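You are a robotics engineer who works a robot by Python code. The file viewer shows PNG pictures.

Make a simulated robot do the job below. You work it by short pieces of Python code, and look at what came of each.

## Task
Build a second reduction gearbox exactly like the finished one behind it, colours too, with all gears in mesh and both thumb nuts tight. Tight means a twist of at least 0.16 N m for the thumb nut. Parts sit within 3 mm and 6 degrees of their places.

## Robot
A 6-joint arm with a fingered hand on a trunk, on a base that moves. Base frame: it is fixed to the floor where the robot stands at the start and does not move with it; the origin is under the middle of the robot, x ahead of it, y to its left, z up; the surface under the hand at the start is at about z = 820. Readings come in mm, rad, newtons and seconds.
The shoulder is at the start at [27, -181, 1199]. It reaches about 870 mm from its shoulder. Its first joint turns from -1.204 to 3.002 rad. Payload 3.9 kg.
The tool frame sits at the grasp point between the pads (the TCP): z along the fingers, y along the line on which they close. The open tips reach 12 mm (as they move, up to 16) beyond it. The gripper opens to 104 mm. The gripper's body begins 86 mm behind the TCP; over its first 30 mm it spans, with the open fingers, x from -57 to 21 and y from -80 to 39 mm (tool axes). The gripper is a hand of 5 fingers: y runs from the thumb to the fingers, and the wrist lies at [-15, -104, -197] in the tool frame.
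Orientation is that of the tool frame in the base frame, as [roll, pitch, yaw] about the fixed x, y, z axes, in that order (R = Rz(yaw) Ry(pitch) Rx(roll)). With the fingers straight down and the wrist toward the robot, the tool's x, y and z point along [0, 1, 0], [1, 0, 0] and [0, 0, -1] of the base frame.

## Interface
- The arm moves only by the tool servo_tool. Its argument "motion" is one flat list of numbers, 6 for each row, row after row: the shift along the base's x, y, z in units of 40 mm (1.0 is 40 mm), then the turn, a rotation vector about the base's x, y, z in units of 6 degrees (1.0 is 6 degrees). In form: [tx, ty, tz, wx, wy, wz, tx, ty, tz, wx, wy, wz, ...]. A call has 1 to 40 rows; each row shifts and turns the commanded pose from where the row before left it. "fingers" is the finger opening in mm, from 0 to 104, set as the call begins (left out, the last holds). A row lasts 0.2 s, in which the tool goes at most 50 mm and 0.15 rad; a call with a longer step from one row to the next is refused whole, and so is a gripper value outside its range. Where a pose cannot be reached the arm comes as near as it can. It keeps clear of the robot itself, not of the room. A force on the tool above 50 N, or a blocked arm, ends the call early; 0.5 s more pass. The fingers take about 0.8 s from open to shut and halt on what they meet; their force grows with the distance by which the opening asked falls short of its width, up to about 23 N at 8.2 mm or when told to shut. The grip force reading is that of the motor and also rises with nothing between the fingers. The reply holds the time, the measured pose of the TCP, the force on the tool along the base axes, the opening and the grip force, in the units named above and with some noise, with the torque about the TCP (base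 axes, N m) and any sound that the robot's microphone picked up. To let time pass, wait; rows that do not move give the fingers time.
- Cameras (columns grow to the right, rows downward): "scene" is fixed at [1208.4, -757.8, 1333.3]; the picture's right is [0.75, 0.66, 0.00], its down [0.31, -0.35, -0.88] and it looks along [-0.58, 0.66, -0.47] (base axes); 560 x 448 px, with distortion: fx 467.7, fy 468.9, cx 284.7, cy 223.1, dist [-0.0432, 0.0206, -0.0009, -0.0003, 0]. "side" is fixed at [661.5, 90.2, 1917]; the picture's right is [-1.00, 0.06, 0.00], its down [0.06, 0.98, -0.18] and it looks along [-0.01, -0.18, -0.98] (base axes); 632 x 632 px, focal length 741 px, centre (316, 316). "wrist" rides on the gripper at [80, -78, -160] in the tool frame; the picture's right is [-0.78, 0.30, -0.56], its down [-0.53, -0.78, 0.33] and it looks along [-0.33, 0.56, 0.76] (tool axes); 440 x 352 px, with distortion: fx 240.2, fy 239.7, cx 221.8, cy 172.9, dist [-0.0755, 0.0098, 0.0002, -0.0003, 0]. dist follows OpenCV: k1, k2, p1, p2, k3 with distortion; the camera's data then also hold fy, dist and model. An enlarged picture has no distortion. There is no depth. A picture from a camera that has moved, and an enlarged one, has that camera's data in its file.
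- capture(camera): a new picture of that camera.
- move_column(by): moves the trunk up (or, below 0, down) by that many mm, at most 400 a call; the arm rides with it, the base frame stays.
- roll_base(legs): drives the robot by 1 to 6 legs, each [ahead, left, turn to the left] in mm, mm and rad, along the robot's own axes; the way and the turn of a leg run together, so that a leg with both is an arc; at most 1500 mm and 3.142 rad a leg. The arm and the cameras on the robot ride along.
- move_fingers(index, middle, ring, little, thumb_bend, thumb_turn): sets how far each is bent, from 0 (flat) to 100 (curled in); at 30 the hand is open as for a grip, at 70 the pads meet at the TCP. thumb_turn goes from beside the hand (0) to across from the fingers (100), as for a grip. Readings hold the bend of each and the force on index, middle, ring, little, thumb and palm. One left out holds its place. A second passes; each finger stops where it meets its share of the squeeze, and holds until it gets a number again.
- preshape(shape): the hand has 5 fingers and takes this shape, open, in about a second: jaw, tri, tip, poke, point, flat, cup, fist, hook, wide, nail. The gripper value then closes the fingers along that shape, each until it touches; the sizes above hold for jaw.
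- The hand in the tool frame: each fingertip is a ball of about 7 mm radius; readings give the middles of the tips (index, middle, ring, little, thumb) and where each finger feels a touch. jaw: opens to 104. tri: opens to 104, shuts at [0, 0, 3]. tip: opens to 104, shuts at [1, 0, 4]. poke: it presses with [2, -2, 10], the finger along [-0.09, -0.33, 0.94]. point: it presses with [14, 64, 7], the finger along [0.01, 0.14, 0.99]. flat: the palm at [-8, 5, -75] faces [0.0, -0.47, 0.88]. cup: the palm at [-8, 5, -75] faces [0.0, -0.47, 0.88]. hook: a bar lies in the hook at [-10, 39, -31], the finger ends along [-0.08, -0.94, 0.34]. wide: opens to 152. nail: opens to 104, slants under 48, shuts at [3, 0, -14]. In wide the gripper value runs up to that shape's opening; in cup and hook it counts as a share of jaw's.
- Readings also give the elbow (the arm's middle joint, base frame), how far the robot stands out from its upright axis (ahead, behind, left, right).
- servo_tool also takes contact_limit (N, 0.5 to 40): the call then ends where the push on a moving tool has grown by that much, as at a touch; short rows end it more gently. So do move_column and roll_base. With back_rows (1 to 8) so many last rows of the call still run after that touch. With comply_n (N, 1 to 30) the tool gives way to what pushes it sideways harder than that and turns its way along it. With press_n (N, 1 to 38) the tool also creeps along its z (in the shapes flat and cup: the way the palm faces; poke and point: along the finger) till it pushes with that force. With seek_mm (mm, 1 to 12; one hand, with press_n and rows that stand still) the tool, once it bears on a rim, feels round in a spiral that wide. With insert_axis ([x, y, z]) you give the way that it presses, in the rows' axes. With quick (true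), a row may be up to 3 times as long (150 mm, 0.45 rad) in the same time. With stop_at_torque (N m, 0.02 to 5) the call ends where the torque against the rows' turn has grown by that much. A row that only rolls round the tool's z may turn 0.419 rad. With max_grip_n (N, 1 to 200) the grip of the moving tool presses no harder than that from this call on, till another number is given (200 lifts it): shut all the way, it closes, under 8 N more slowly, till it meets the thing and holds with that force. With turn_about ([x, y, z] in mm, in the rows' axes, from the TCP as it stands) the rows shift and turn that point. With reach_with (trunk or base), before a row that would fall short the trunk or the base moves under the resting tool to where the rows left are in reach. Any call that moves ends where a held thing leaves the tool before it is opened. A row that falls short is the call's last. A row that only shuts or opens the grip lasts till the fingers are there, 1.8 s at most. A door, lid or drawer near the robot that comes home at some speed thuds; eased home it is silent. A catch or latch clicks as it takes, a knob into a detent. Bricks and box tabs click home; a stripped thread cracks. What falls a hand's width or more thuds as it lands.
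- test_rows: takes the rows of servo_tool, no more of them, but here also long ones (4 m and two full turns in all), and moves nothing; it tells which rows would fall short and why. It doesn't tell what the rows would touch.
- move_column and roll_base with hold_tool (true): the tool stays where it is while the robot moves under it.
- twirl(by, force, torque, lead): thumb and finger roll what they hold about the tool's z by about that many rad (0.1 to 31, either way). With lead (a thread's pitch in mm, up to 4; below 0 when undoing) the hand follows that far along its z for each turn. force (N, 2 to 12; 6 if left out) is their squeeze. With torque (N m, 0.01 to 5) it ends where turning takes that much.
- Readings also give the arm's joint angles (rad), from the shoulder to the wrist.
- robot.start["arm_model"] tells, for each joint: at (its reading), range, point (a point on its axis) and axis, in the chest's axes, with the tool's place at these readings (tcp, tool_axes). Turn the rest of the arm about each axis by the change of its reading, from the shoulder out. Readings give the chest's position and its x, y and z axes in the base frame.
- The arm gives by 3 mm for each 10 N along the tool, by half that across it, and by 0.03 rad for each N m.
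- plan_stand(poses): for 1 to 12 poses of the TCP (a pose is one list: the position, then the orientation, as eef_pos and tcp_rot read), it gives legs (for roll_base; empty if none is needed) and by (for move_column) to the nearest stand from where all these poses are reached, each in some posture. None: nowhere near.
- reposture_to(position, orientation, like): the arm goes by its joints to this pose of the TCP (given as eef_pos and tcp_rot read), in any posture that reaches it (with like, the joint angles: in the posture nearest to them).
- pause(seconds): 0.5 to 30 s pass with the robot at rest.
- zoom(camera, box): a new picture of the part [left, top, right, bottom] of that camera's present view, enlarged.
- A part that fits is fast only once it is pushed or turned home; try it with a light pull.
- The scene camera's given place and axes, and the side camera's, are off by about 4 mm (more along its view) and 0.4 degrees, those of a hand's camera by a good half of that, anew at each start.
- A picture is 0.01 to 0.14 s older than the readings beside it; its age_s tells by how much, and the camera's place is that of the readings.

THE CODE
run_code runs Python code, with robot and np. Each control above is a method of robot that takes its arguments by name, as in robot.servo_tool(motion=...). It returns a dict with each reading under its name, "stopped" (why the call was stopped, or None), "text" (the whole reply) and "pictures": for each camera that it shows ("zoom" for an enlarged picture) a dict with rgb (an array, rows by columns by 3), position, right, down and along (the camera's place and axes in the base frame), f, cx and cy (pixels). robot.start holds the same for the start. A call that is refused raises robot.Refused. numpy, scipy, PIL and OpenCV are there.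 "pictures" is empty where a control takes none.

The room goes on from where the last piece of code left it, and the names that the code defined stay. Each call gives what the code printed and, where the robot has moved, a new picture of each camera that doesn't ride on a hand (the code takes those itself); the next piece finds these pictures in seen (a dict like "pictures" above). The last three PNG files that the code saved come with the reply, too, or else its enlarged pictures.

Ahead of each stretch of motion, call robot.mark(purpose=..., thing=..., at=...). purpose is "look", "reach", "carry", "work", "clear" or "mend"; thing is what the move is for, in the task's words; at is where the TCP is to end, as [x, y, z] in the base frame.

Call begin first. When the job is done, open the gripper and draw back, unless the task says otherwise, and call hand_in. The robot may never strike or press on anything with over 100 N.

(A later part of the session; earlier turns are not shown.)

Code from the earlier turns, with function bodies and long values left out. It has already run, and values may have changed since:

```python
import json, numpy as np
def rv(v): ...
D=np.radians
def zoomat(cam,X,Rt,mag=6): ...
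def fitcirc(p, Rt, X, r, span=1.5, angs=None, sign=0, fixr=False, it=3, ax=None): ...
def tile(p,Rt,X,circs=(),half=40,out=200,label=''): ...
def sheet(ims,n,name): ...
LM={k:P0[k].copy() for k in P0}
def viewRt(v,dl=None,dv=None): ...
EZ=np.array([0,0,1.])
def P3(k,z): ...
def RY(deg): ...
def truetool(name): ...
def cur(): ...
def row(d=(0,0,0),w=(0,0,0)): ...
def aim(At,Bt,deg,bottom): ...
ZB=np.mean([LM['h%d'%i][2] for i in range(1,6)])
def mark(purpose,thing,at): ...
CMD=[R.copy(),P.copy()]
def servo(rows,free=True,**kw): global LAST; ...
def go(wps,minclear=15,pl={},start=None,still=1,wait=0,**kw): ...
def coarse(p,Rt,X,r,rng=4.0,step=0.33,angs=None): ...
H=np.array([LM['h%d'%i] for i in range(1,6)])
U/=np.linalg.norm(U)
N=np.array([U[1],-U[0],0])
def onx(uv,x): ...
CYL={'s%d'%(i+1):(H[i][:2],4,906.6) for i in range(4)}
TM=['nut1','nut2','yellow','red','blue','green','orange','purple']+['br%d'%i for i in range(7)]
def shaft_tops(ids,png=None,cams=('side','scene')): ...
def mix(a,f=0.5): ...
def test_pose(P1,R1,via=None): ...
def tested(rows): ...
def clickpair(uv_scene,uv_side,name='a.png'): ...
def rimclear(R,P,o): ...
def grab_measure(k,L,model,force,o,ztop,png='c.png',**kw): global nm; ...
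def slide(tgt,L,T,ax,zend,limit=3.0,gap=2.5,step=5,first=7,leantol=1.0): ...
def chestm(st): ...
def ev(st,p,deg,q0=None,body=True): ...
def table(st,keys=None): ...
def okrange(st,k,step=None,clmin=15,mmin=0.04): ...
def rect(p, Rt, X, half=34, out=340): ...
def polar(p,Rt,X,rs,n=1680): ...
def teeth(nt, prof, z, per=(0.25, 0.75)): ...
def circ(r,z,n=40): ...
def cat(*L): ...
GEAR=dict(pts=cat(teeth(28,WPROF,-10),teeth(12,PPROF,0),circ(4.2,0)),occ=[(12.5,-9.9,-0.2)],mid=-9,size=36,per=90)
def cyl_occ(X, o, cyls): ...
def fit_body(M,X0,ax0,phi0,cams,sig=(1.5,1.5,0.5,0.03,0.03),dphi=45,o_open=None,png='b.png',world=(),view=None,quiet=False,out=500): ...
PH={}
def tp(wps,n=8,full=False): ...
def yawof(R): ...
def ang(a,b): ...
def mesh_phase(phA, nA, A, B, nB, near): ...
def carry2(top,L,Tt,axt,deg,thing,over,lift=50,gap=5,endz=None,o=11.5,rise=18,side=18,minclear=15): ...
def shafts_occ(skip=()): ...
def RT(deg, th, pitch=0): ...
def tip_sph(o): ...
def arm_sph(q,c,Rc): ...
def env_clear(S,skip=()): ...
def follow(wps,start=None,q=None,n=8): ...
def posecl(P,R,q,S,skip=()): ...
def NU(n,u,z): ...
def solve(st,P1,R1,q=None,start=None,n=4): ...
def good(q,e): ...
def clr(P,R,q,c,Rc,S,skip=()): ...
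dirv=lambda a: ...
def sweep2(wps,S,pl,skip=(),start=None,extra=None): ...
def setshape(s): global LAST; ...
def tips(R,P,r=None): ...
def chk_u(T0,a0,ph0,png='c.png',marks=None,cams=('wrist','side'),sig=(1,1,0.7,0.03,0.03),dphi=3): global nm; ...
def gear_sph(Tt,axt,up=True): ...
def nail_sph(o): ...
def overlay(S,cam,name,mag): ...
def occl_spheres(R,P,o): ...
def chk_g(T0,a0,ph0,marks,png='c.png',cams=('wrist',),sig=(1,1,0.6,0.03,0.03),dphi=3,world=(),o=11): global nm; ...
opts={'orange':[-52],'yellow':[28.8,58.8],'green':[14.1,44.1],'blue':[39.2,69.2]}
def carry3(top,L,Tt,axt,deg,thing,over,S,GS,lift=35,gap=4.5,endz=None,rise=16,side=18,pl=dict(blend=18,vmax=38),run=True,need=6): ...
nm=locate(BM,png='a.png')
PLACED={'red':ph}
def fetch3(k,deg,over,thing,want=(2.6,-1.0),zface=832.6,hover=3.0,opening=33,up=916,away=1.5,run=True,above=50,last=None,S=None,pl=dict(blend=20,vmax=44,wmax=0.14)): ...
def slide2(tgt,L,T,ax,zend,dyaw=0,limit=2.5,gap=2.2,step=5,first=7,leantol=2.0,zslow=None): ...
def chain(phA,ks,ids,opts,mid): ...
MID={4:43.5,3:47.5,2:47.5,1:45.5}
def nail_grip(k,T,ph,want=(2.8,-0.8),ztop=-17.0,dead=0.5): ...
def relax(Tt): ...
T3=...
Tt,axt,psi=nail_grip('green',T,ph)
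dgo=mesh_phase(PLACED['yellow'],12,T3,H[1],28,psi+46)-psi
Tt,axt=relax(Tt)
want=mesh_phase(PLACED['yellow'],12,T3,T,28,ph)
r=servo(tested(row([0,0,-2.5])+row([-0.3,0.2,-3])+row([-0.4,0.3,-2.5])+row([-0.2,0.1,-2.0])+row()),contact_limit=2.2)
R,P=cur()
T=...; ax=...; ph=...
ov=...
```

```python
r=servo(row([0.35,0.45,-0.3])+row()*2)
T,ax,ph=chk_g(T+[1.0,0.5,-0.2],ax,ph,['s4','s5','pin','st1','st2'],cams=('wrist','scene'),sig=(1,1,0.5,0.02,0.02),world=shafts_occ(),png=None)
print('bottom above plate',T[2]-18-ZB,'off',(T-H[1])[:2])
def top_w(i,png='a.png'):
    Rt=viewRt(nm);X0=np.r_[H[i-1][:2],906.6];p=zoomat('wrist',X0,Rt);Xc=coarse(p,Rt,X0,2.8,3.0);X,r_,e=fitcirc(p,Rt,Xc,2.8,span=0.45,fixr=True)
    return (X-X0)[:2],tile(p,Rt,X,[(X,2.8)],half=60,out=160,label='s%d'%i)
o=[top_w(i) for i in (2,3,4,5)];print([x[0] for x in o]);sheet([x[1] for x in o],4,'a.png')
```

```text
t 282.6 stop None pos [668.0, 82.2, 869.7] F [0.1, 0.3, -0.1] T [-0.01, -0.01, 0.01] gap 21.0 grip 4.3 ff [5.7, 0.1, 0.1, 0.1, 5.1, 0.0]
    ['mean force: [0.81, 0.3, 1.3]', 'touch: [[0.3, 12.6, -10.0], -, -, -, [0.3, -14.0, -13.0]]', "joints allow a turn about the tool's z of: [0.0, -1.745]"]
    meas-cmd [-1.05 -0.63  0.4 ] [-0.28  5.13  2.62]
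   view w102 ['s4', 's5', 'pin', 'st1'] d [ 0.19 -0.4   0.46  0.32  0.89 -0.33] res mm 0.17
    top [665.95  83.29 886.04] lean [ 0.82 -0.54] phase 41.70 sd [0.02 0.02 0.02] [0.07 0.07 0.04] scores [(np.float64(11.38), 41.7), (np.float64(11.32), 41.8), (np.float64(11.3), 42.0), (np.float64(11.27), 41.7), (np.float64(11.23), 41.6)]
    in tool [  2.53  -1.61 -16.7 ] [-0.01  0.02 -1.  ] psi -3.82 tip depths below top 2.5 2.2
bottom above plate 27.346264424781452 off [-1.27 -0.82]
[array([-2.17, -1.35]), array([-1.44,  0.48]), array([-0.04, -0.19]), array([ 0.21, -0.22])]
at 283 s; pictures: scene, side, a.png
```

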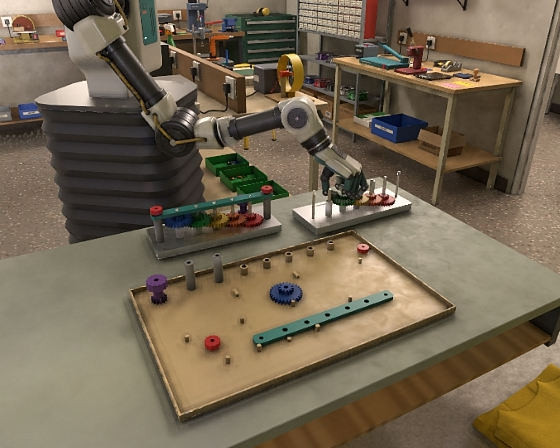

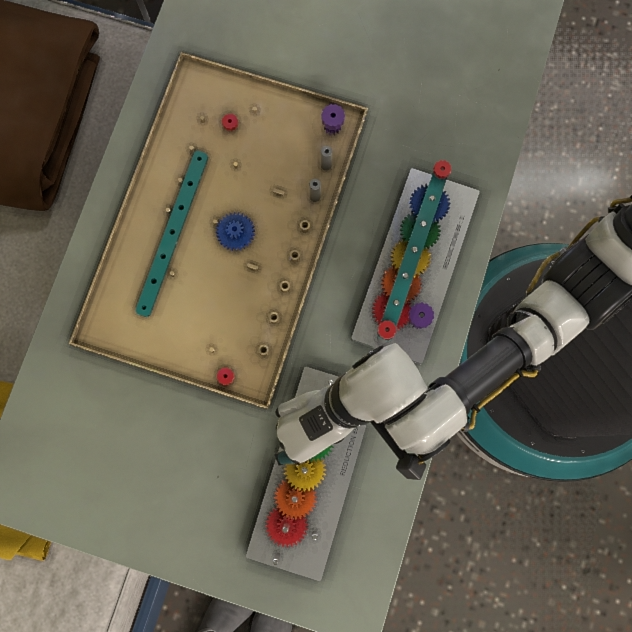

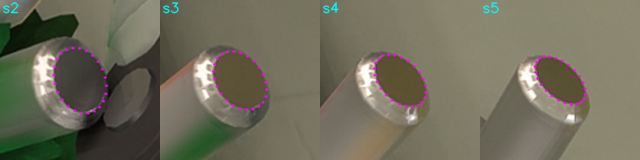

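```python
r=servo(row([0.65,0.45,0.15])+row()*2)
T,ax,ph=chk_g(T+[1.0,0.5,0],ax,ph,['s4','s5','pin','st1','st2'],cams=('wrist','scene'),sig=(1,1,0.5,0.02,0.02),world=shafts_occ(),png=None)
print('bottom above plate',T[2]-18-ZB,'off',(T-H[1])[:2])
o=[top_w(i) for i in (2,3,4,5)];print([x[0] for x in o]);sheet([x[1] for x in o],4,'a.png')
```

```text
t 283.3 stop None pos [670.4, 82.9, 868.4] F [0.0, 0.1, 0.1] T [0.01, 0.03, -0.02] gap 21.0 grip 5.1 ff [5.1, 0.1, 0.0, 0.0, 6.0, 0.1]
    ['mean force: [-0.7, 0.19, 0.05]', 'touch: [[0.2, 13.1, -9.3], -, -, -, [-0.4, -15.4, -11.8]]', "joints allow a turn about the tool's z of: [0.0, -1.745]"]
    meas-cmd [ 0.79 -0.63 -0.76] [-1.19  5.49  2.54]
   view w103 ['s4', 's5', 'pin', 'st1'] d [ 0.02 -0.33 -0.05  0.54  0.84  0.49] res mm 0.19
    top [668.09  83.55 885.59] lean [ 1.17 -0.79] phase 41.76 sd [0.02 0.02 0.02] [0.07 0.06 0.04] scores [(np.float64(11.53), 41.9), (np.float64(11.51), 41.9), (np.float64(11.45), 41.6), (np.float64(11.41), 41.7), (np.float64(11.28), 41.7)]
    in tool [  2.43  -1.64 -16.7 ] [-0.02  0.02 -1.  ] psi -3.72 tip depths below top 2.5 1.3
bottom above plate 26.89319277748234 off [ 0.87 -0.56]
[array([ 1.03, -0.47]), array([-1.31,  0.61]), array([ 0.  , -0.12]), array([ 0.22, -0.2 ])]
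at 283 s; pictures: scene, side, a.png
```

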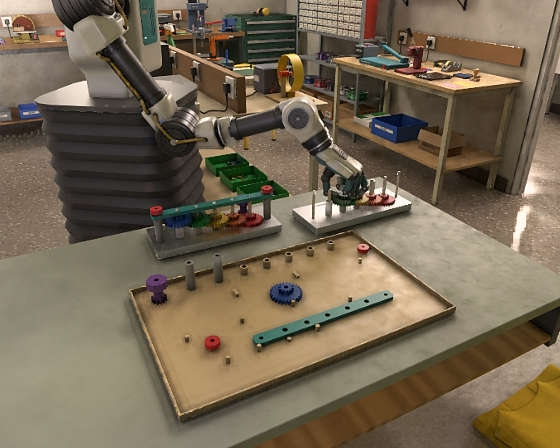

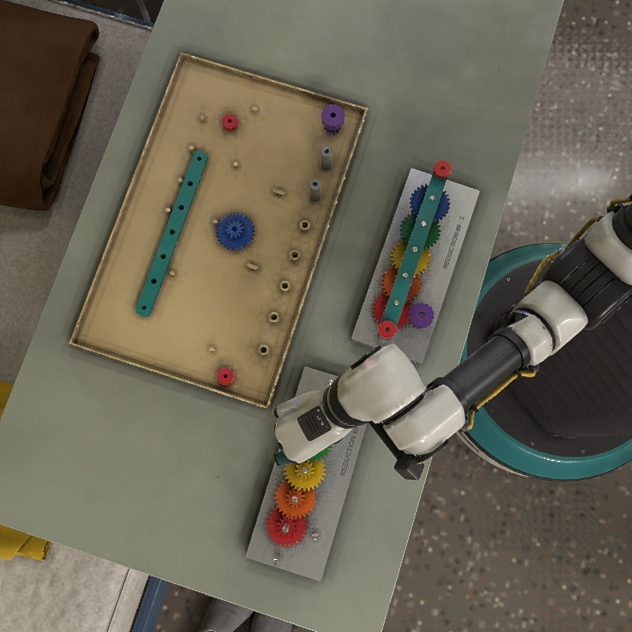

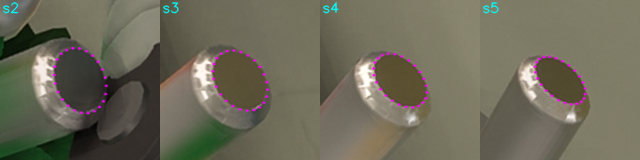

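```python
phg=ph
ov=[(np.array([745,-30,930.]),RY(43))]
r=fetch3('blue',39.2,ov,'blue gear',last=['s2','spc2'],away=1.2,hover=3.5)
shaft_tops([1,2,3,4,5])
T2,a2,PLACED['green']=fit_body(GEAR,P3('h2',ZB+45),EZ,phg,('side','scene'),sig=(0.6,0.6,0.4,0.01,0.01),dphi=4,world=shafts_occ(),png='a.png',out=500)
T,ax,ph=chk_g(LM['blue'],EZ,PH['blue'],[m for m in TM if m!='blue'],sig=(0.7,0.7,0.2,0.005,0.005),dphi=2,o=16.5)
```

```text
15 hand (11.7, 'pyellow', 1, 0) arm (39.2, 'model', 14, 14) qmin [ 0.2  -0.16  1.38 -0.24 -1.41  0.12] qmax [ 0.51  0.7   1.58  0.57 -0.97  0.23] dq 0.11 every row is in reach
t 287.7 stop None pos [766.9, -241.4, 828.0] F [-0.4, -0.7, -0.5] T [0.0, 0.0, 0.01] gap 33.4 grip 0.1 ff [0.1, 0.1, 0.0, 0.0, 0.0, 0.1]
    ['mean force: [0.08, -0.21, -0.03]', "joints allow a turn about the tool's z of: [1.92, -1.047]"]
    meas-cmd [ 0.56 -1.57 -0.64] [-0.65 -1.56 -5.05]
   rows 18 margin 0.24 clear 39 off [ 0.56 -1.57 -0.64] [-0.65 -1.56 -5.05]
[[1.9, 24.2, -14.0], [-8.4, -4.4, -48.3], [-25.3, -6.3, -56.5], [-36.2, -7.9, -62.3], [2.2, -25.5, -14.7]]
shaft 1 top off [0.   0.04] z tri 906.5
shaft 2 top off [ 0.52 -0.25] z tri 906.5
shaft 3 top off [-1.35  0.59] z tri 906.7
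shaft 4 top off [ 0.09 -0.11] z tri 906.5
shaft 5 top off [ 0.31 -0.12] z tri 906.6
    top [667.69  83.75 885.4 ] lean [-0.07 -0.01] phase 42.06 sd [0.01 0.01 0.01] [0.04 0.04 0.02] scores [(np.float64(16.24), 42.1), (np.float64(16.24), 42.1), (np.float64(16.22), 42.0), (np.float64(16.14), 42.0), (np.float64(16.11), 42.0)]
   view w104 ['br4', 'br5', 'br6'] d [-0.49  0.29 -0.47  0.02 -0.54 -0.5 ] res mm 0.04
    top [ 764.62 -237.6   842.43] lean [-0.06 -0.04] phase -26.65 sd [0.06 0.03 0.1 ] [0.08 0.08 0.04] scores [(np.float64(5.93), -26.7), (np.float64(5.9), -26.7), (np.float64(5.9), -26.6), (np.float64(5.87), -26.5), (np.float64(5.83), -26.5)]
    in tool [  3.95  -0.49 -13.97] [-0.  0. -1.] psi -65.54 tip depths below top -0.0 -0.7
at 288 s; pictures: scene, side, a.png, c.png
```

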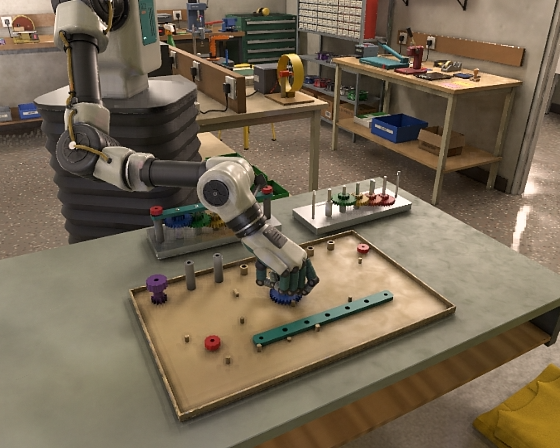

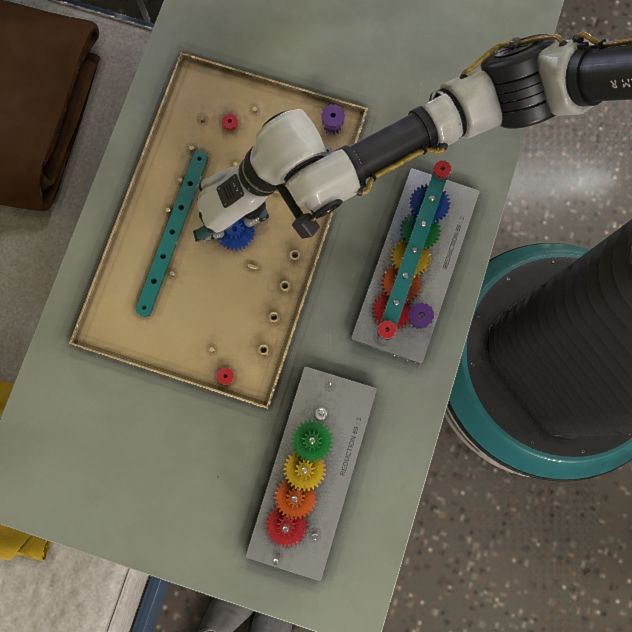

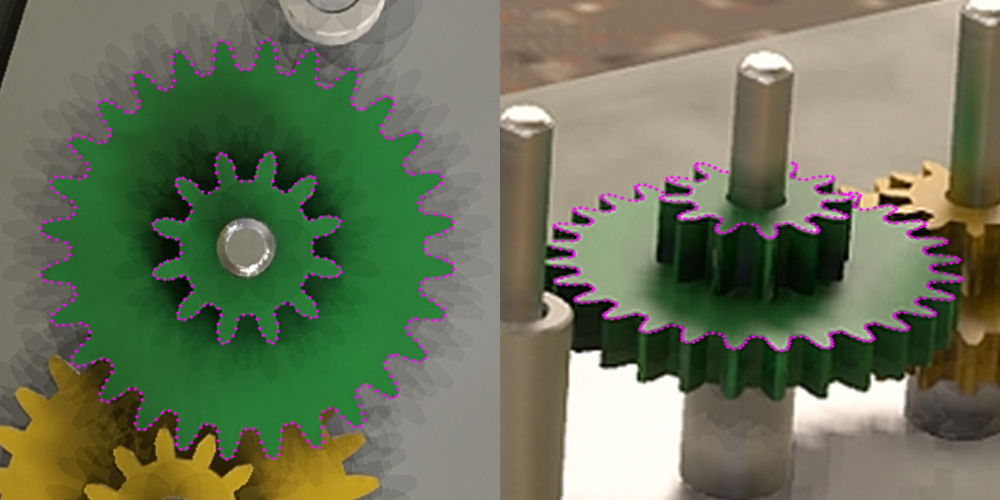

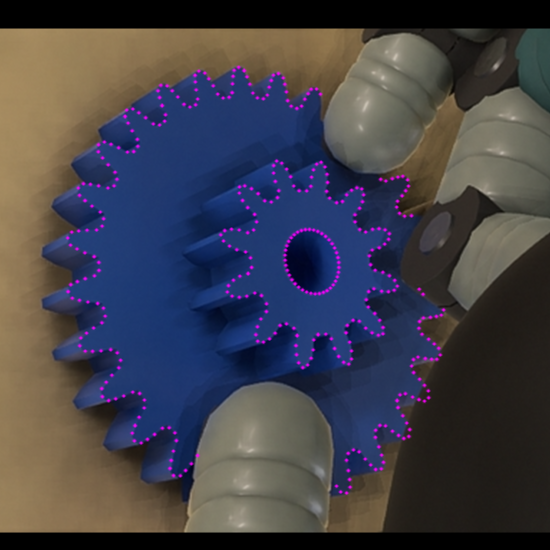

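```python
Tt,axt,psi=nail_grip('blue',T,ph,want=(3.1,-0.8))
CYL['ggreen']=(H[1][:2],30,ZB+35);CYL['pgreen']=(H[1][:2],14,ZB+45)
dgo=mesh_phase(PLACED['green'],12,T2,H[0],28,psi+0.5+46)-psi-0.5;print('place yaw',dgo)
Tt,axt=relax(Tt)
ov=[(np.array([755,-130,905.]),RY(44)),(np.array([725,-10,930.]),RY(dgo))]
carry3(LM['s1'],18,Tt,axt,dgo,'blue gear',ov,nail_sph(11),gear_sph(Tt,axt,False),run=False,gap=6)
```

```text
t 288.7 stop None pos [766.9, -239.8, 824.8] F [1.0, 0.4, 2.6] T [0.0, -0.03, 0.01] gap 33.6 grip 0.0 ff [2.6, 0.0, 0.0, 0.0, 0.6, 0.0]
    ['mean force: [-0.02, 0.27, 2.9]', 'touch: [[5.9, 19.9, -6.9], -, -, -, [2.2, -25.7, -7.0]]', "joints allow a turn about the tool's z of: [1.92, -1.047]"]
[[2.1, 22.8, -14.0], [-8.4, -4.4, -48.3], [-25.3, -6.3, -56.5], [-36.2, -7.9, -62.3], [2.2, -25.5, -14.7]] [[5.9, 19.9, -6.9], None, None, None, [2.2, -25.7, -7.0]]
t 289.8 stop None pos [766.5, -240.6, 825.2] F [0.1, 0.7, 1.7] T [-0.01, -0.04, 0.02] gap 23.1 grip 4.7 ff [5.1, 0.0, 0.1, 0.1, 4.7, 0.0]
    ['mean force: [0.4, 0.09, 2.39]', 'touch: [[2.6, 11.8, -9.7], -, -, -, [0.9, -14.9, -12.5]]', "joints allow a turn about the tool's z of: [1.92, -1.047]"]
[[2.9, 17.3, -14.0], [-9.2, -3.8, -50.6], [-24.5, -7.0, -58.2], [-35.9, -7.8, -64.8], [2.8, -20.1, -14.8]] [[2.6, 11.8, -9.7], None, None, None, [0.9, -14.9, -12.5]]
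   view w105 ['br4', 'br5', 'br6'] d [ 0.06  0.6  -0.29 -0.33  0.01 -0.27] res mm 0.03
    top [ 763.16 -238.56  842.22] lean [-0.22 -0.12] phase -25.82 sd [0.08 0.04 0.12] [0.11 0.11 0.05] scores [(np.float64(5.71), -25.9), (np.float64(5.71), -25.6), (np.float64(5.7), -25.6), (np.float64(5.69), -25.9), (np.float64(5.68), -25.9)]
    in tool [  2.99  -2.09 -17.33] [-0. -0. -1.] psi -64.71 tip depths below top 3.4 2.5
place yaw 47.44048440652029
14 hand (13.2, 'pg2', 0, 0) arm (38.3, 'model', 14, 0) qmin [ 0.2  -0.12  1.39 -0.17 -1.43  0.07] qmax [ 0.49  0.66  1.68  0.54 -0.98  0.2 ] dq 0.1 every row is in reach
14 hand (-0.5, 'pg2', 13, 0) arm (38.3, 'model', 14, 0) qmin [ 0.2  -0.12  1.39 -0.17 -1.43  0.07] qmax [ 0.49  0.66  1.68  0.54 -0.98  0.2 ] dq 0.1 every row is in reach
at 290 s; pictures: scene, side, c.png
```

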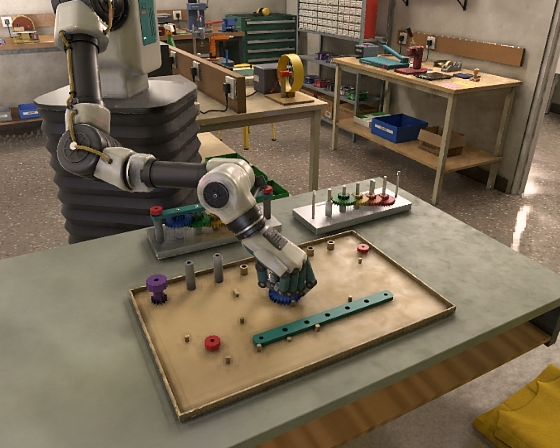

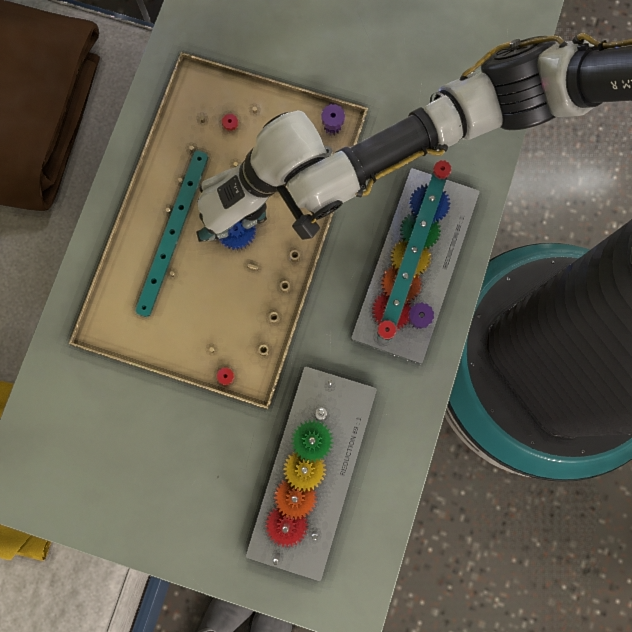

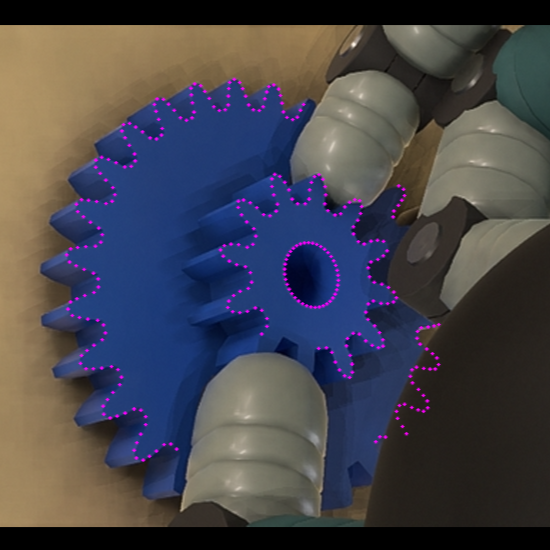

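```python
def carry3(top,L,Tt,axt,deg,thing,over,S,GS,lift=35,gap=4.5,endz=None,rise=16,side=18,pl=dict(blend=18,vmax=38),run=True,need=6,first=None):
    Ph,Rh=aim(Tt-L*axt,Tt,deg,np.array(top)+[0,0,gap]);R,P=CMD
    wps=[(P+(np.array([0,0,lift]) if first is None else first),R)]+over+[(Ph+[0,0,rise]+side*N,Rh),(Ph,Rh)]
    sweep2(wps,S,pl);sweep2(wps,GS,pl)
    if not run: return
    mark('carry',thing,np.r_[Ph[:2],endz or Ph[2]])
    r=go(wps,pl=pl,still=2,minclear=need);print(r['fingertips'],r.get('touch'));return r
r=carry3(LM['s1'],18,Tt,axt,dgo,'blue gear',ov,nail_sph(11),gear_sph(Tt,axt,False),endz=ZB+37.5,gap=6,first=np.array([-10,6,35.]))
R,P=cur()
T,ax,ph=chk_g(P+R@Tt,R@axt,psi+yawof(R),['s4','s5','pin','st1','st2'],cams=('wrist','scene'),sig=(1.2,1.2,0.7,0.04,0.04))
want=mesh_phase(PLACED['green'],12,T2,H[0],28,ph)
print('off',LM['s1']-(T-18*ax),np.degrees(ax[:2]),'phase error',ph-want)
```

```text
13 hand (14.6, 'pg2', 0, 0) arm (38.1, 'model', 14, 0) qmin [ 0.18 -0.12  1.4  -0.17 -1.43  0.07] qmax [ 0.49  0.66  1.68  0.53 -0.98  0.23] dq 0.1 every row is in reach
13 hand (1.0, 'pg2', 13, 0) arm (38.1, 'model', 14, 0) qmin [ 0.18 -0.12  1.4  -0.17 -1.43  0.07] qmax [ 0.49  0.66  1.68  0.53 -0.98  0.23] dq 0.1 every row is in reach
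t 293.0 stop None pos [658.1, 43.4, 914.0] F [-0.5, -0.8, -0.9] T [0.0, 0.0, 0.02] gap 21.7 grip 4.6 ff [5.3, 0.0, 0.1, 0.1, 5.5, 0.0]
    ['mean force: [0.04, 0.08, -0.4]', 'touch: [[1.0, 13.2, -10.9], -, -, -, [1.0, -15.3, -11.9]]', "joints allow a turn about the tool's z of: [0.175, -1.92]"]
    meas-cmd [ 1.92 -1.31  0.15] [-1.05  7.43  0.1 ]
   rows 15 margin 0.29 clear 38 off [ 1.92 -1.31  0.15] [-1.05  7.43  0.1 ]
[[2.9, 17.3, -14.0], [-8.5, -3.1, -57.1], [-24.0, -6.0, -62.2], [-36.9, -6.3, -69.0], [2.8, -20.1, -14.8]] [[1.0, 13.2, -10.9], None, None, None, [1.0, -15.3, -11.9]]
   view w106 ['s4', 's5', 'pin', 'st2'] d [ 0.23 -1.12 -0.49  0.76  0.31 -0.62] res mm 0.07
    top [654.48  45.44 931.43] lean [ 1.07 -0.53] phase -18.12 sd [0.02 0.01 0.02] [0.06 0.05 0.03] scores [(np.float64(12.57), -18.0), (np.float64(12.56), -18.0), (np.float64(12.53), -17.9), (np.float64(12.51), -18.2), (np.float64(12.47), -17.9)]
    in tool [  2.87  -1.43 -16.61] [-0.02  0.02 -1.  ] psi -65.55 tip depths below top 2.2 2.2
off [-1.29  0.74 -6.83] [ 1.07 -0.53] phase error -1.3496529096563918
at 293 s; pictures: scene, side, c.png
```

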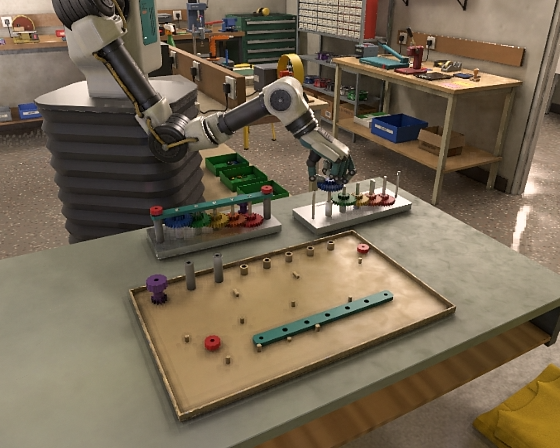

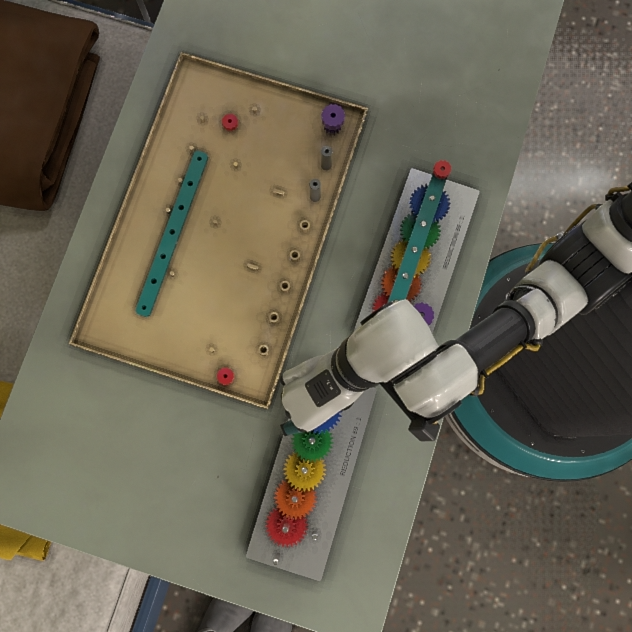

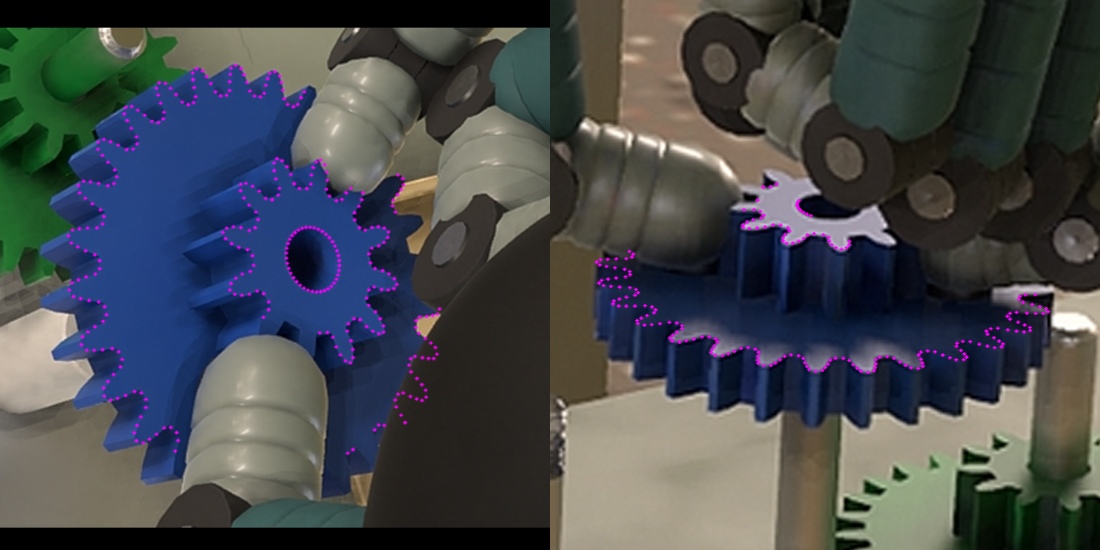

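```python
r=slide2(LM['s1'],18,T,ax,ZB+46.5,dyaw=1.3);print(r['fingertips'],r.get('touch'))
R,P=cur()
T,ax,ph=chk_g(P+R@Tt,R@axt,ph+1,['s4','s5','pin','st1','st2'],cams=('wrist','scene'),sig=(1.2,1.2,0.9,0.03,0.03),world=shafts_occ())
A=T-18*ax;want=mesh_phase(PLACED['green'],12,T2,A,28,ph)
print('bottom above plate',T[2]-18-ZB,'off',(A-H[0])[:2],'phase error',ph-want,'centre distance',np.linalg.norm((A-T2)[:2]))
```

```text
t 295.4 stop None pos [654.1, 45.9, 885.3] F [0.2, 0.9, -0.6] T [0.04, 0.01, -0.02] gap 21.8 grip 4.7 ff [5.2, 0.1, 0.0, 0.1, 5.6, 0.0]
    ['touch: [[0.2, 12.1, -11.2], -, -, -, [0.5, -15.1, -11.9]]', "joints allow a turn about the tool's z of: [0.175, -2.269]"]
    meas-cmd [-0.56  0.8  -1.63] [ 4.2  3.  -1.3]
[[2.9, 17.3, -14.0], [-8.5, -3.1, -57.1], [-25.5, -5.5, -63.8], [-36.9, -6.3, -69.0], [0.3, -19.9, -14.4]] [[0.2, 12.1, -11.2], None, None, None, [0.5, -15.1, -11.9]]
   view w107 ['s4', 's5', 'pin'] d [ 0.27 -0.31 -0.41  0.26  0.79 -1.04] res mm 0.15
    top [651.6   46.62 904.15] lean [ 0.76 -0.35] phase -14.96 sd [0.02 0.01 0.02] [0.07 0.06 0.03] scores [(np.float64(13.01), -14.8), (np.float64(12.87), -15.1), (np.float64(12.77), -15.2), (np.float64(11.95), -15.6), (np.float64(11.49), -15.2)]
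    in tool [  2.66  -1.84 -16.88] [-0.01  0.02 -1.  ] psi -63.69 tip depths below top 2.5 2.9
bottom above plate 45.45374397931789 off [-1.48  0.42] phase error 4.906662594276865 centre distance 40.467078242176854
at 295 s; pictures: scene, side, c.png
```

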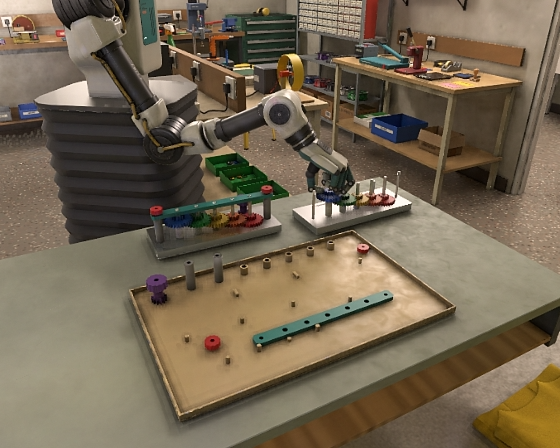

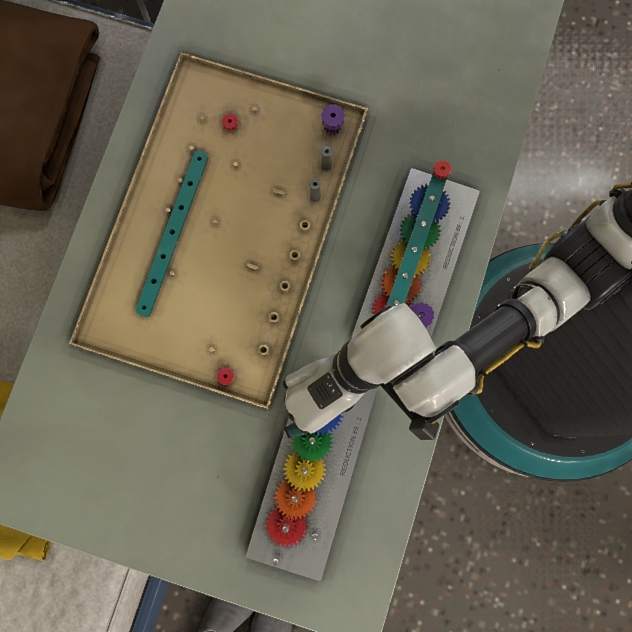

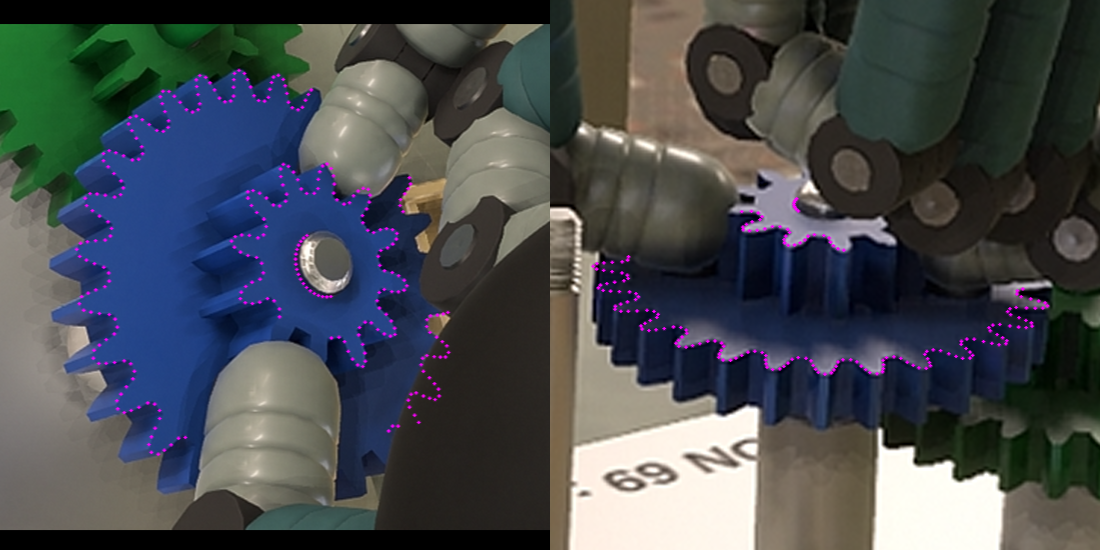

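```python
def meas_blue(T,ax,ph,png=None):
    T,ax,ph=chk_g(T,ax,ph,['s4','s5','pin','st1','st2'],cams=('wrist','scene'),sig=(1.4,1.4,0.9,0.03,0.03),world=shafts_occ(),png=png,dphi=4)
    A=T-18*ax;want=mesh_phase(PLACED['green'],12,T2,A,28,ph)
    print('bottom above plate',T[2]-18-ZB,'off N,U',(A-H[0])@N,(A-H[0])@U,'phase error',ph-want,'centre distance',np.linalg.norm((A-T2)[:2]));return T,ax,ph
r=servo(tested(row(-1.0*N+[0,0,0.4])+row(1.0*N+[0,0,0.3])+row()*2))
T,ax,ph=meas_blue(T+1.2*N+[0,0,0.5],ax,ph-1,png='c.png')
```

```text
t 296.5 stop None pos [654.1, 45.2, 888.0] F [0.3, 0.8, 0.3] T [-0.02, 0.0, 0.02] gap 21.7 grip 5.2 ff [5.3, 0.0, 0.1, 0.0, 5.7, 0.1]
    ['mean force: [-0.08, -0.4, -0.11]', 'touch: [[0.3, 11.3, -11.4], -, -, -, [0.2, -14.4, -11.6]]', "joints allow a turn about the tool's z of: [0.175, -2.269]"]
    meas-cmd [0.1  0.66 0.29] [ 3.54  2.78 -1.36]
   view w108 ['s4', 's5', 'pin'] d [-0.15  0.52 -0.08 -0.4   0.44 -1.61] res mm 0.15
    top [652.19  46.67 904.9 ] lean [ 0.75 -1.  ] phase -14.03 sd [0.02 0.01 0.02] [0.06 0.06 0.03] scores [(np.float64(12.66), -14.1), (np.float64(12.64), -14.0), (np.float64(12.52), -14.2), (np.float64(12.46), -14.0), (np.float64(11.91), -14.4)]
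    in tool [  2.46  -1.9  -16.71] [-0.02  0.02 -1.  ] psi -62.71 tip depths below top 2.4 2.6
bottom above plate 46.206770823222996 off N,U -1.073154319418542 0.3239250168782874 phase error 4.945574739225789 centre distance 39.99203456635861
at 297 s; pictures: scene, side, c.png
```

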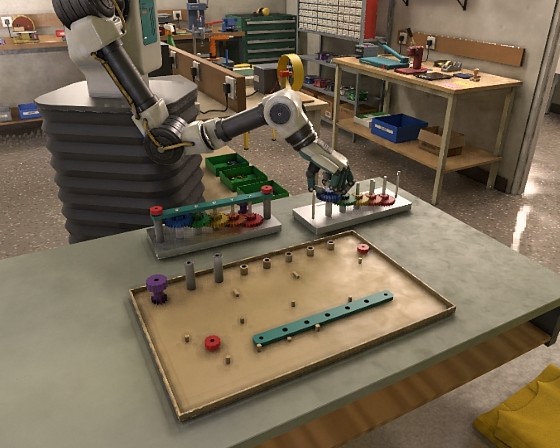

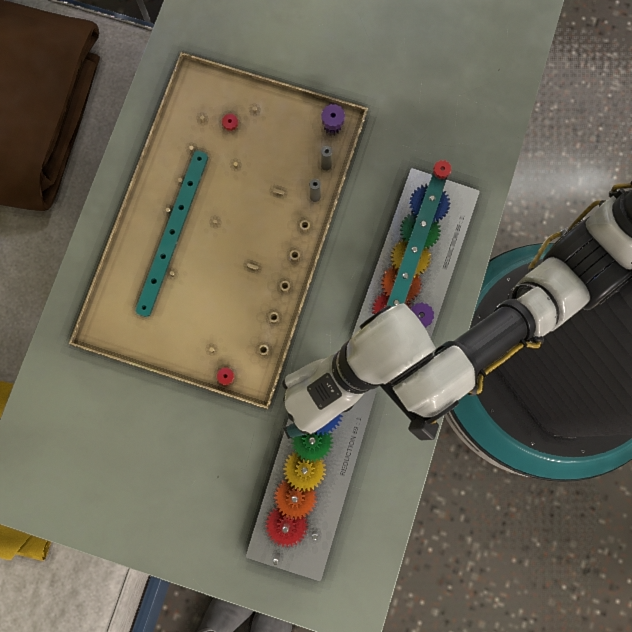

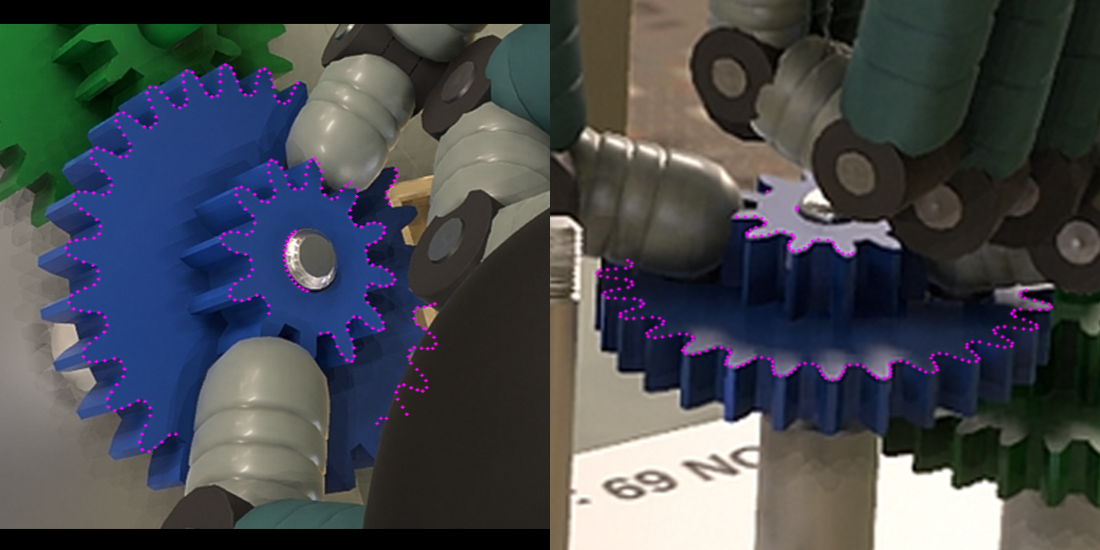

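```python
def turn_about(Tc,deg,shift=(0,0,0),n=2,still=2,**kw):
    R,P=truetool(nm);Q=rv([0,0,D(deg)]);d=Tc+Q@(P-Tc)-P+np.array(shift)
    return servo(tested(row(d/n,[0,0,D(deg)/n])*n+row()*still),**kw)
r=turn_about(T,-3.5,0.5*N-0.2*U)
T,ax,ph=meas_blue(T+0.6*N,ax,ph-3.5,png='c.png')
```

```text
t 297.4 stop None pos [655.4, 44.7, 887.1] F [0.0, 0.1, 0.2] T [-0.03, -0.05, -0.01] gap 21.3 grip 4.9 ff [5.7, 0.0, 0.1, 0.0, 6.3, 0.0]
    ['mean force: [0.31, 0.06, -0.23]', 'touch: [[1.4, 12.2, -9.7], -, -, -, [1.4, -15.0, -12.7]]', "joints allow a turn about the tool's z of: [0.175, -2.269]"]
    meas-cmd [ 0.51 -0.11 -1.  ] [-1.76 -0.6   6.46]
   view w109 ['s4', 's5', 'pin'] d [ 0.37 -0.79  0.02  0.48  1.42 -0.88] res mm 0.19
    top [653.43  46.29 904.19] lean [ 0.64 -1.08] phase -18.84 sd [0.02 0.01 0.02] [0.07 0.06 0.03] scores [(np.float64(12.48), -18.9), (np.float64(12.39), -18.9), (np.float64(12.26), -18.4), (np.float64(11.49), -18.3), (np.float64(10.58), -17.4)]
    in tool [  2.88  -1.91 -16.77] [-0.02  0.01 -1.  ] psi -64.46 tip depths below top 2.5 1.6
bottom above plate 45.49173118765259 off N,U 0.24386628037820848 0.4419495934781825 phase error -2.560476145567854 centre distance 39.84105129843858
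at 297 s; pictures: scene, side, c.png
```

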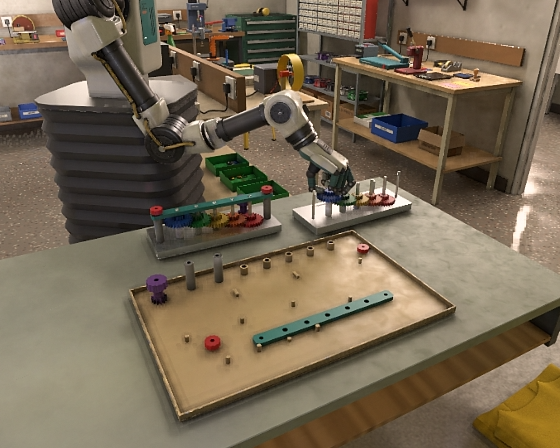

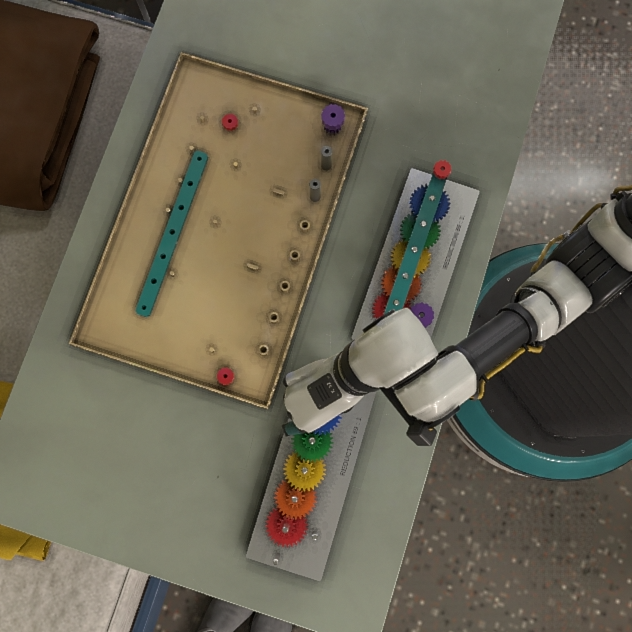

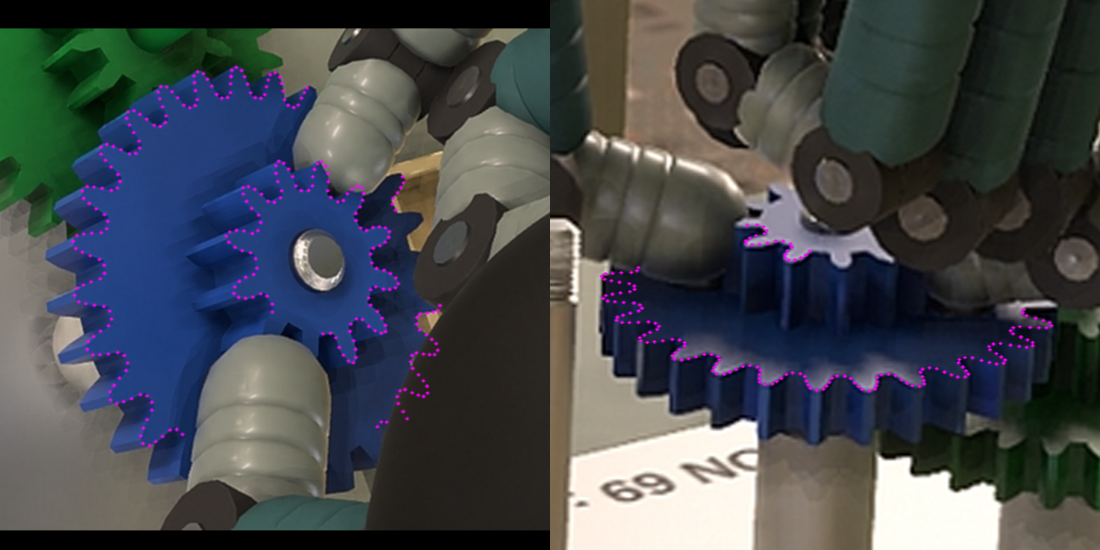

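```python
R,P=truetool(nm);Q=rv([0,0,D(0.6)]);d=T+Q@(P-T)-P
rows=row(d+[0,0,-0.6],[0,0,D(0.6)])*4+row([0,0,-1.0])+row([0,0,-2.1])*3+row()
r=servo(tested(rows),contact_limit=2.8)
T,ax,ph=meas_blue(T+[0,0,cur()[1][2]-P[2]],ax,ph+2,png='c.png')
o=[top_w(i) for i in (1,2,3,4,5)];print([x[0] for x in o]);sheet([x[1] for x in o],5,'a.png')
```

```text
t 299.6 stop None pos [655.7, 44.8, 879.7] F [0.3, 0.3, -0.6] T [0.02, 0.01, -0.03] gap 21.3 grip 5.1 ff [5.7, 0.0, 0.0, 0.0, 6.3, 0.0]
    ['touch: [[0.8, 12.4, -10.3], -, -, -, [0.8, -15.2, -11.6]]', "joints allow a turn about the tool's z of: [0.175, -2.094]"]
    meas-cmd [-0.22  0.37  1.16] [-2.65  1.83 -2.15]
   view w110 ['pin'] d [ 1.77 -0.34  0.22  0.15  0.8   0.52] res mm 0.01
    top [653.07  46.19 895.94] lean [ 0.36 -0.91] phase -16.64 sd [0.02 0.02 0.02] [0.07 0.06 0.04] scores [(np.float64(11.64), -16.7), (np.float64(11.59), -16.4), (np.float64(11.57), -16.5), (np.float64(11.47), -16.7), (np.float64(11.4), -16.4)]
    in tool [  2.73  -1.54 -16.33] [-0.02  0.01 -1.  ] psi -64.19 tip depths below top 2.2 1.1
bottom above plate 37.247360097535534 off N,U 0.039406795567243726 0.19783997483510052 phase error 0.05304267527889195 centre distance 40.08741785140111
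[array([0.06, 0.03]), array([ 0.3 , -0.71]), array([-1.1 ,  0.05]), array([-0.05, -0.47]), array([ 0.26, -0.32])]
at 300 s; pictures: scene, side, c.png, a.png
```

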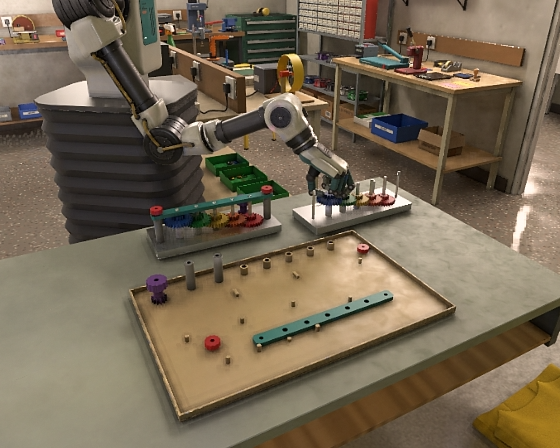

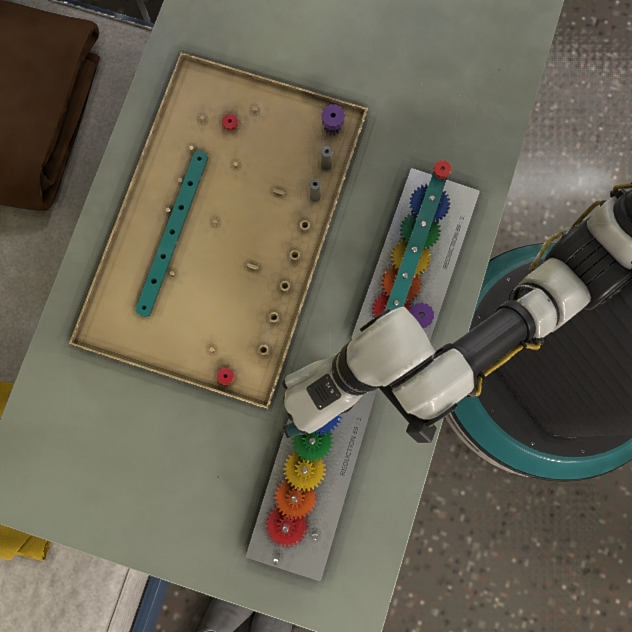

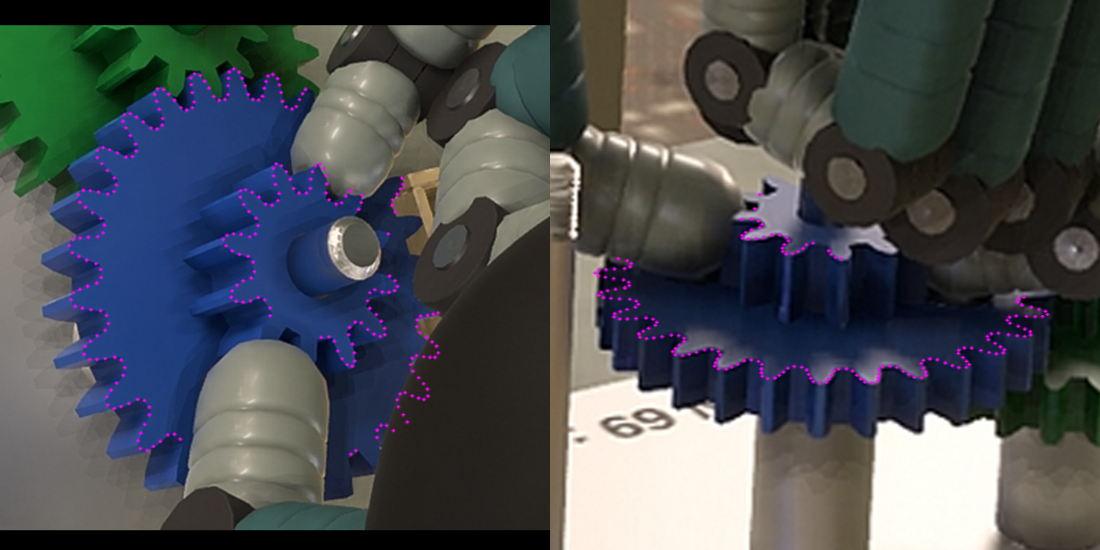

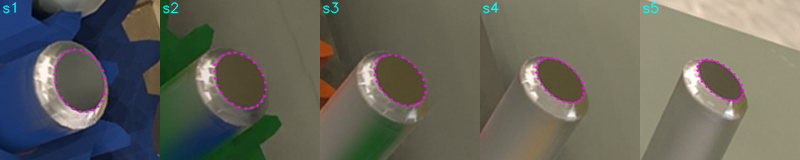

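```python
PLACED['blue']=ph
CYL['gblue']=(H[0][:2],30,ZB+44);CYL['pblue']=(H[0][:2],14,ZB+54)
base=[(P3('s1',935),RY(47)),(np.array([760,-150,935.]),RY(10)),(np.array([730,-350,905.]),RY(-40))]
for dg in (-35,-40,-45,-48,-51,-54,-57,-60):
    print('purple',dg,[ (z,tp(base+[(P3('purple',z)+40*N,RY(dg)),(P3('purple',z),RY(dg))],n=6)[:34]) for z in (866,886,900)])
for k in ('pil1','pil2'):
    for dg in (-15,-25,-35,-45):
        print(k,dg,[ (z,tp(base[:2]+[(P3(k,z+10)+60*N,RY(dg)),(P3(k,z),RY(dg))],n=6)[:34]) for z in (872,900)])
for k,zs in (('pin',(882,930)),('st1',(888,968)),('st2',(888,968))):
    for z in zs: print(k,z,[(dg,tp([(P3('s1',975)+40*N,RY(50)),(P3(k,975),RY(dg)),(P3(k,z),RY(dg))],n=6)[:22]) for dg in (30,40,50,60,70,80,90)])
```

```text
purple -35 [(866, "row 29: the arm can't take that po"), (886, "row 24: the arm can't take that po"), (900, "row 24: the arm can't take that po")]
purple -40 [(866, 'ok'), (886, "row 27: the arm can't take that po"), (900, "row 24: the arm can't take that po")]
purple -45 [(866, 'ok'), (886, "row 29: the arm can't take that po"), (900, "row 25: the arm can't take that po")]
purple -48 [(866, 'ok'), (886, 'ok'), (900, "row 27: the arm can't take that po")]
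purple -51 [(866, 'ok'), (886, 'ok'), (900, "row 29: the arm can't take that po")]
purple -54 [(866, 'ok'), (886, 'ok'), (900, 'ok')]
purple -57 [(866, 'ok'), (886, 'ok'), (900, 'ok')]
purple -60 [(866, 'ok'), (886, 'ok'), (900, 'ok')]
pil1 -15 [(872, 'ok'), (900, "row 19: the arm can't take that po")]
pil1 -25 [(872, 'ok'), (900, 'ok')]
pil1 -35 [(872, 'ok'), (900, 'ok')]
pil1 -45 [(872, 'ok'), (900, 'ok')]
pil2 -15 [(872, 'ok'), (900, 'ok')]
pil2 -25 [(872, 'ok'), (900, 'ok')]
pil2 -35 [(872, 'ok'), (900, 'ok')]
pil2 -45 [(872, 'ok'), (900, 'ok')]
pin 882 [(30, 'row 10: the arm would '), (40, 'row 10: the arm would '), (50, 'row 11: the arm would '), (60, 'row 12: the arm would '), (70, 'ok'), (80, 'ok'), (90, 'ok')]
pin 930 [(30, 'row 10: the arm would '), (40, 'row 10: the arm would '), (50, 'row 11: the arm would '), (60, 'row 12: the arm would '), (70, 'ok'), (80, 'ok'), (90, 'ok')]
st1 888 [(30, 'ok'), (40, 'ok'), (50, 'ok'), (60, 'ok'), (70, 'ok'), (80, 'ok'), (90, 'ok')]
st1 968 [(30, 'ok'), (40, 'ok'), (50, 'ok'), (60, 'ok'), (70, 'ok'), (80, 'ok'), (90, 'ok')]
st2 888 [(30, 'ok'), (40, 'ok'), (50, 'ok'), (60, 'ok'), (70, 'ok'), (80, 'ok'), (90, 'row 17: the arm is str')]
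st2 968 [(30, 'ok'), (40, 'ok'), (50, 'ok'), (60, 'ok'), (70, 'ok'), (80, 'ok'), (90, 'ok')]
at 300 s; pictures: scene, side
```

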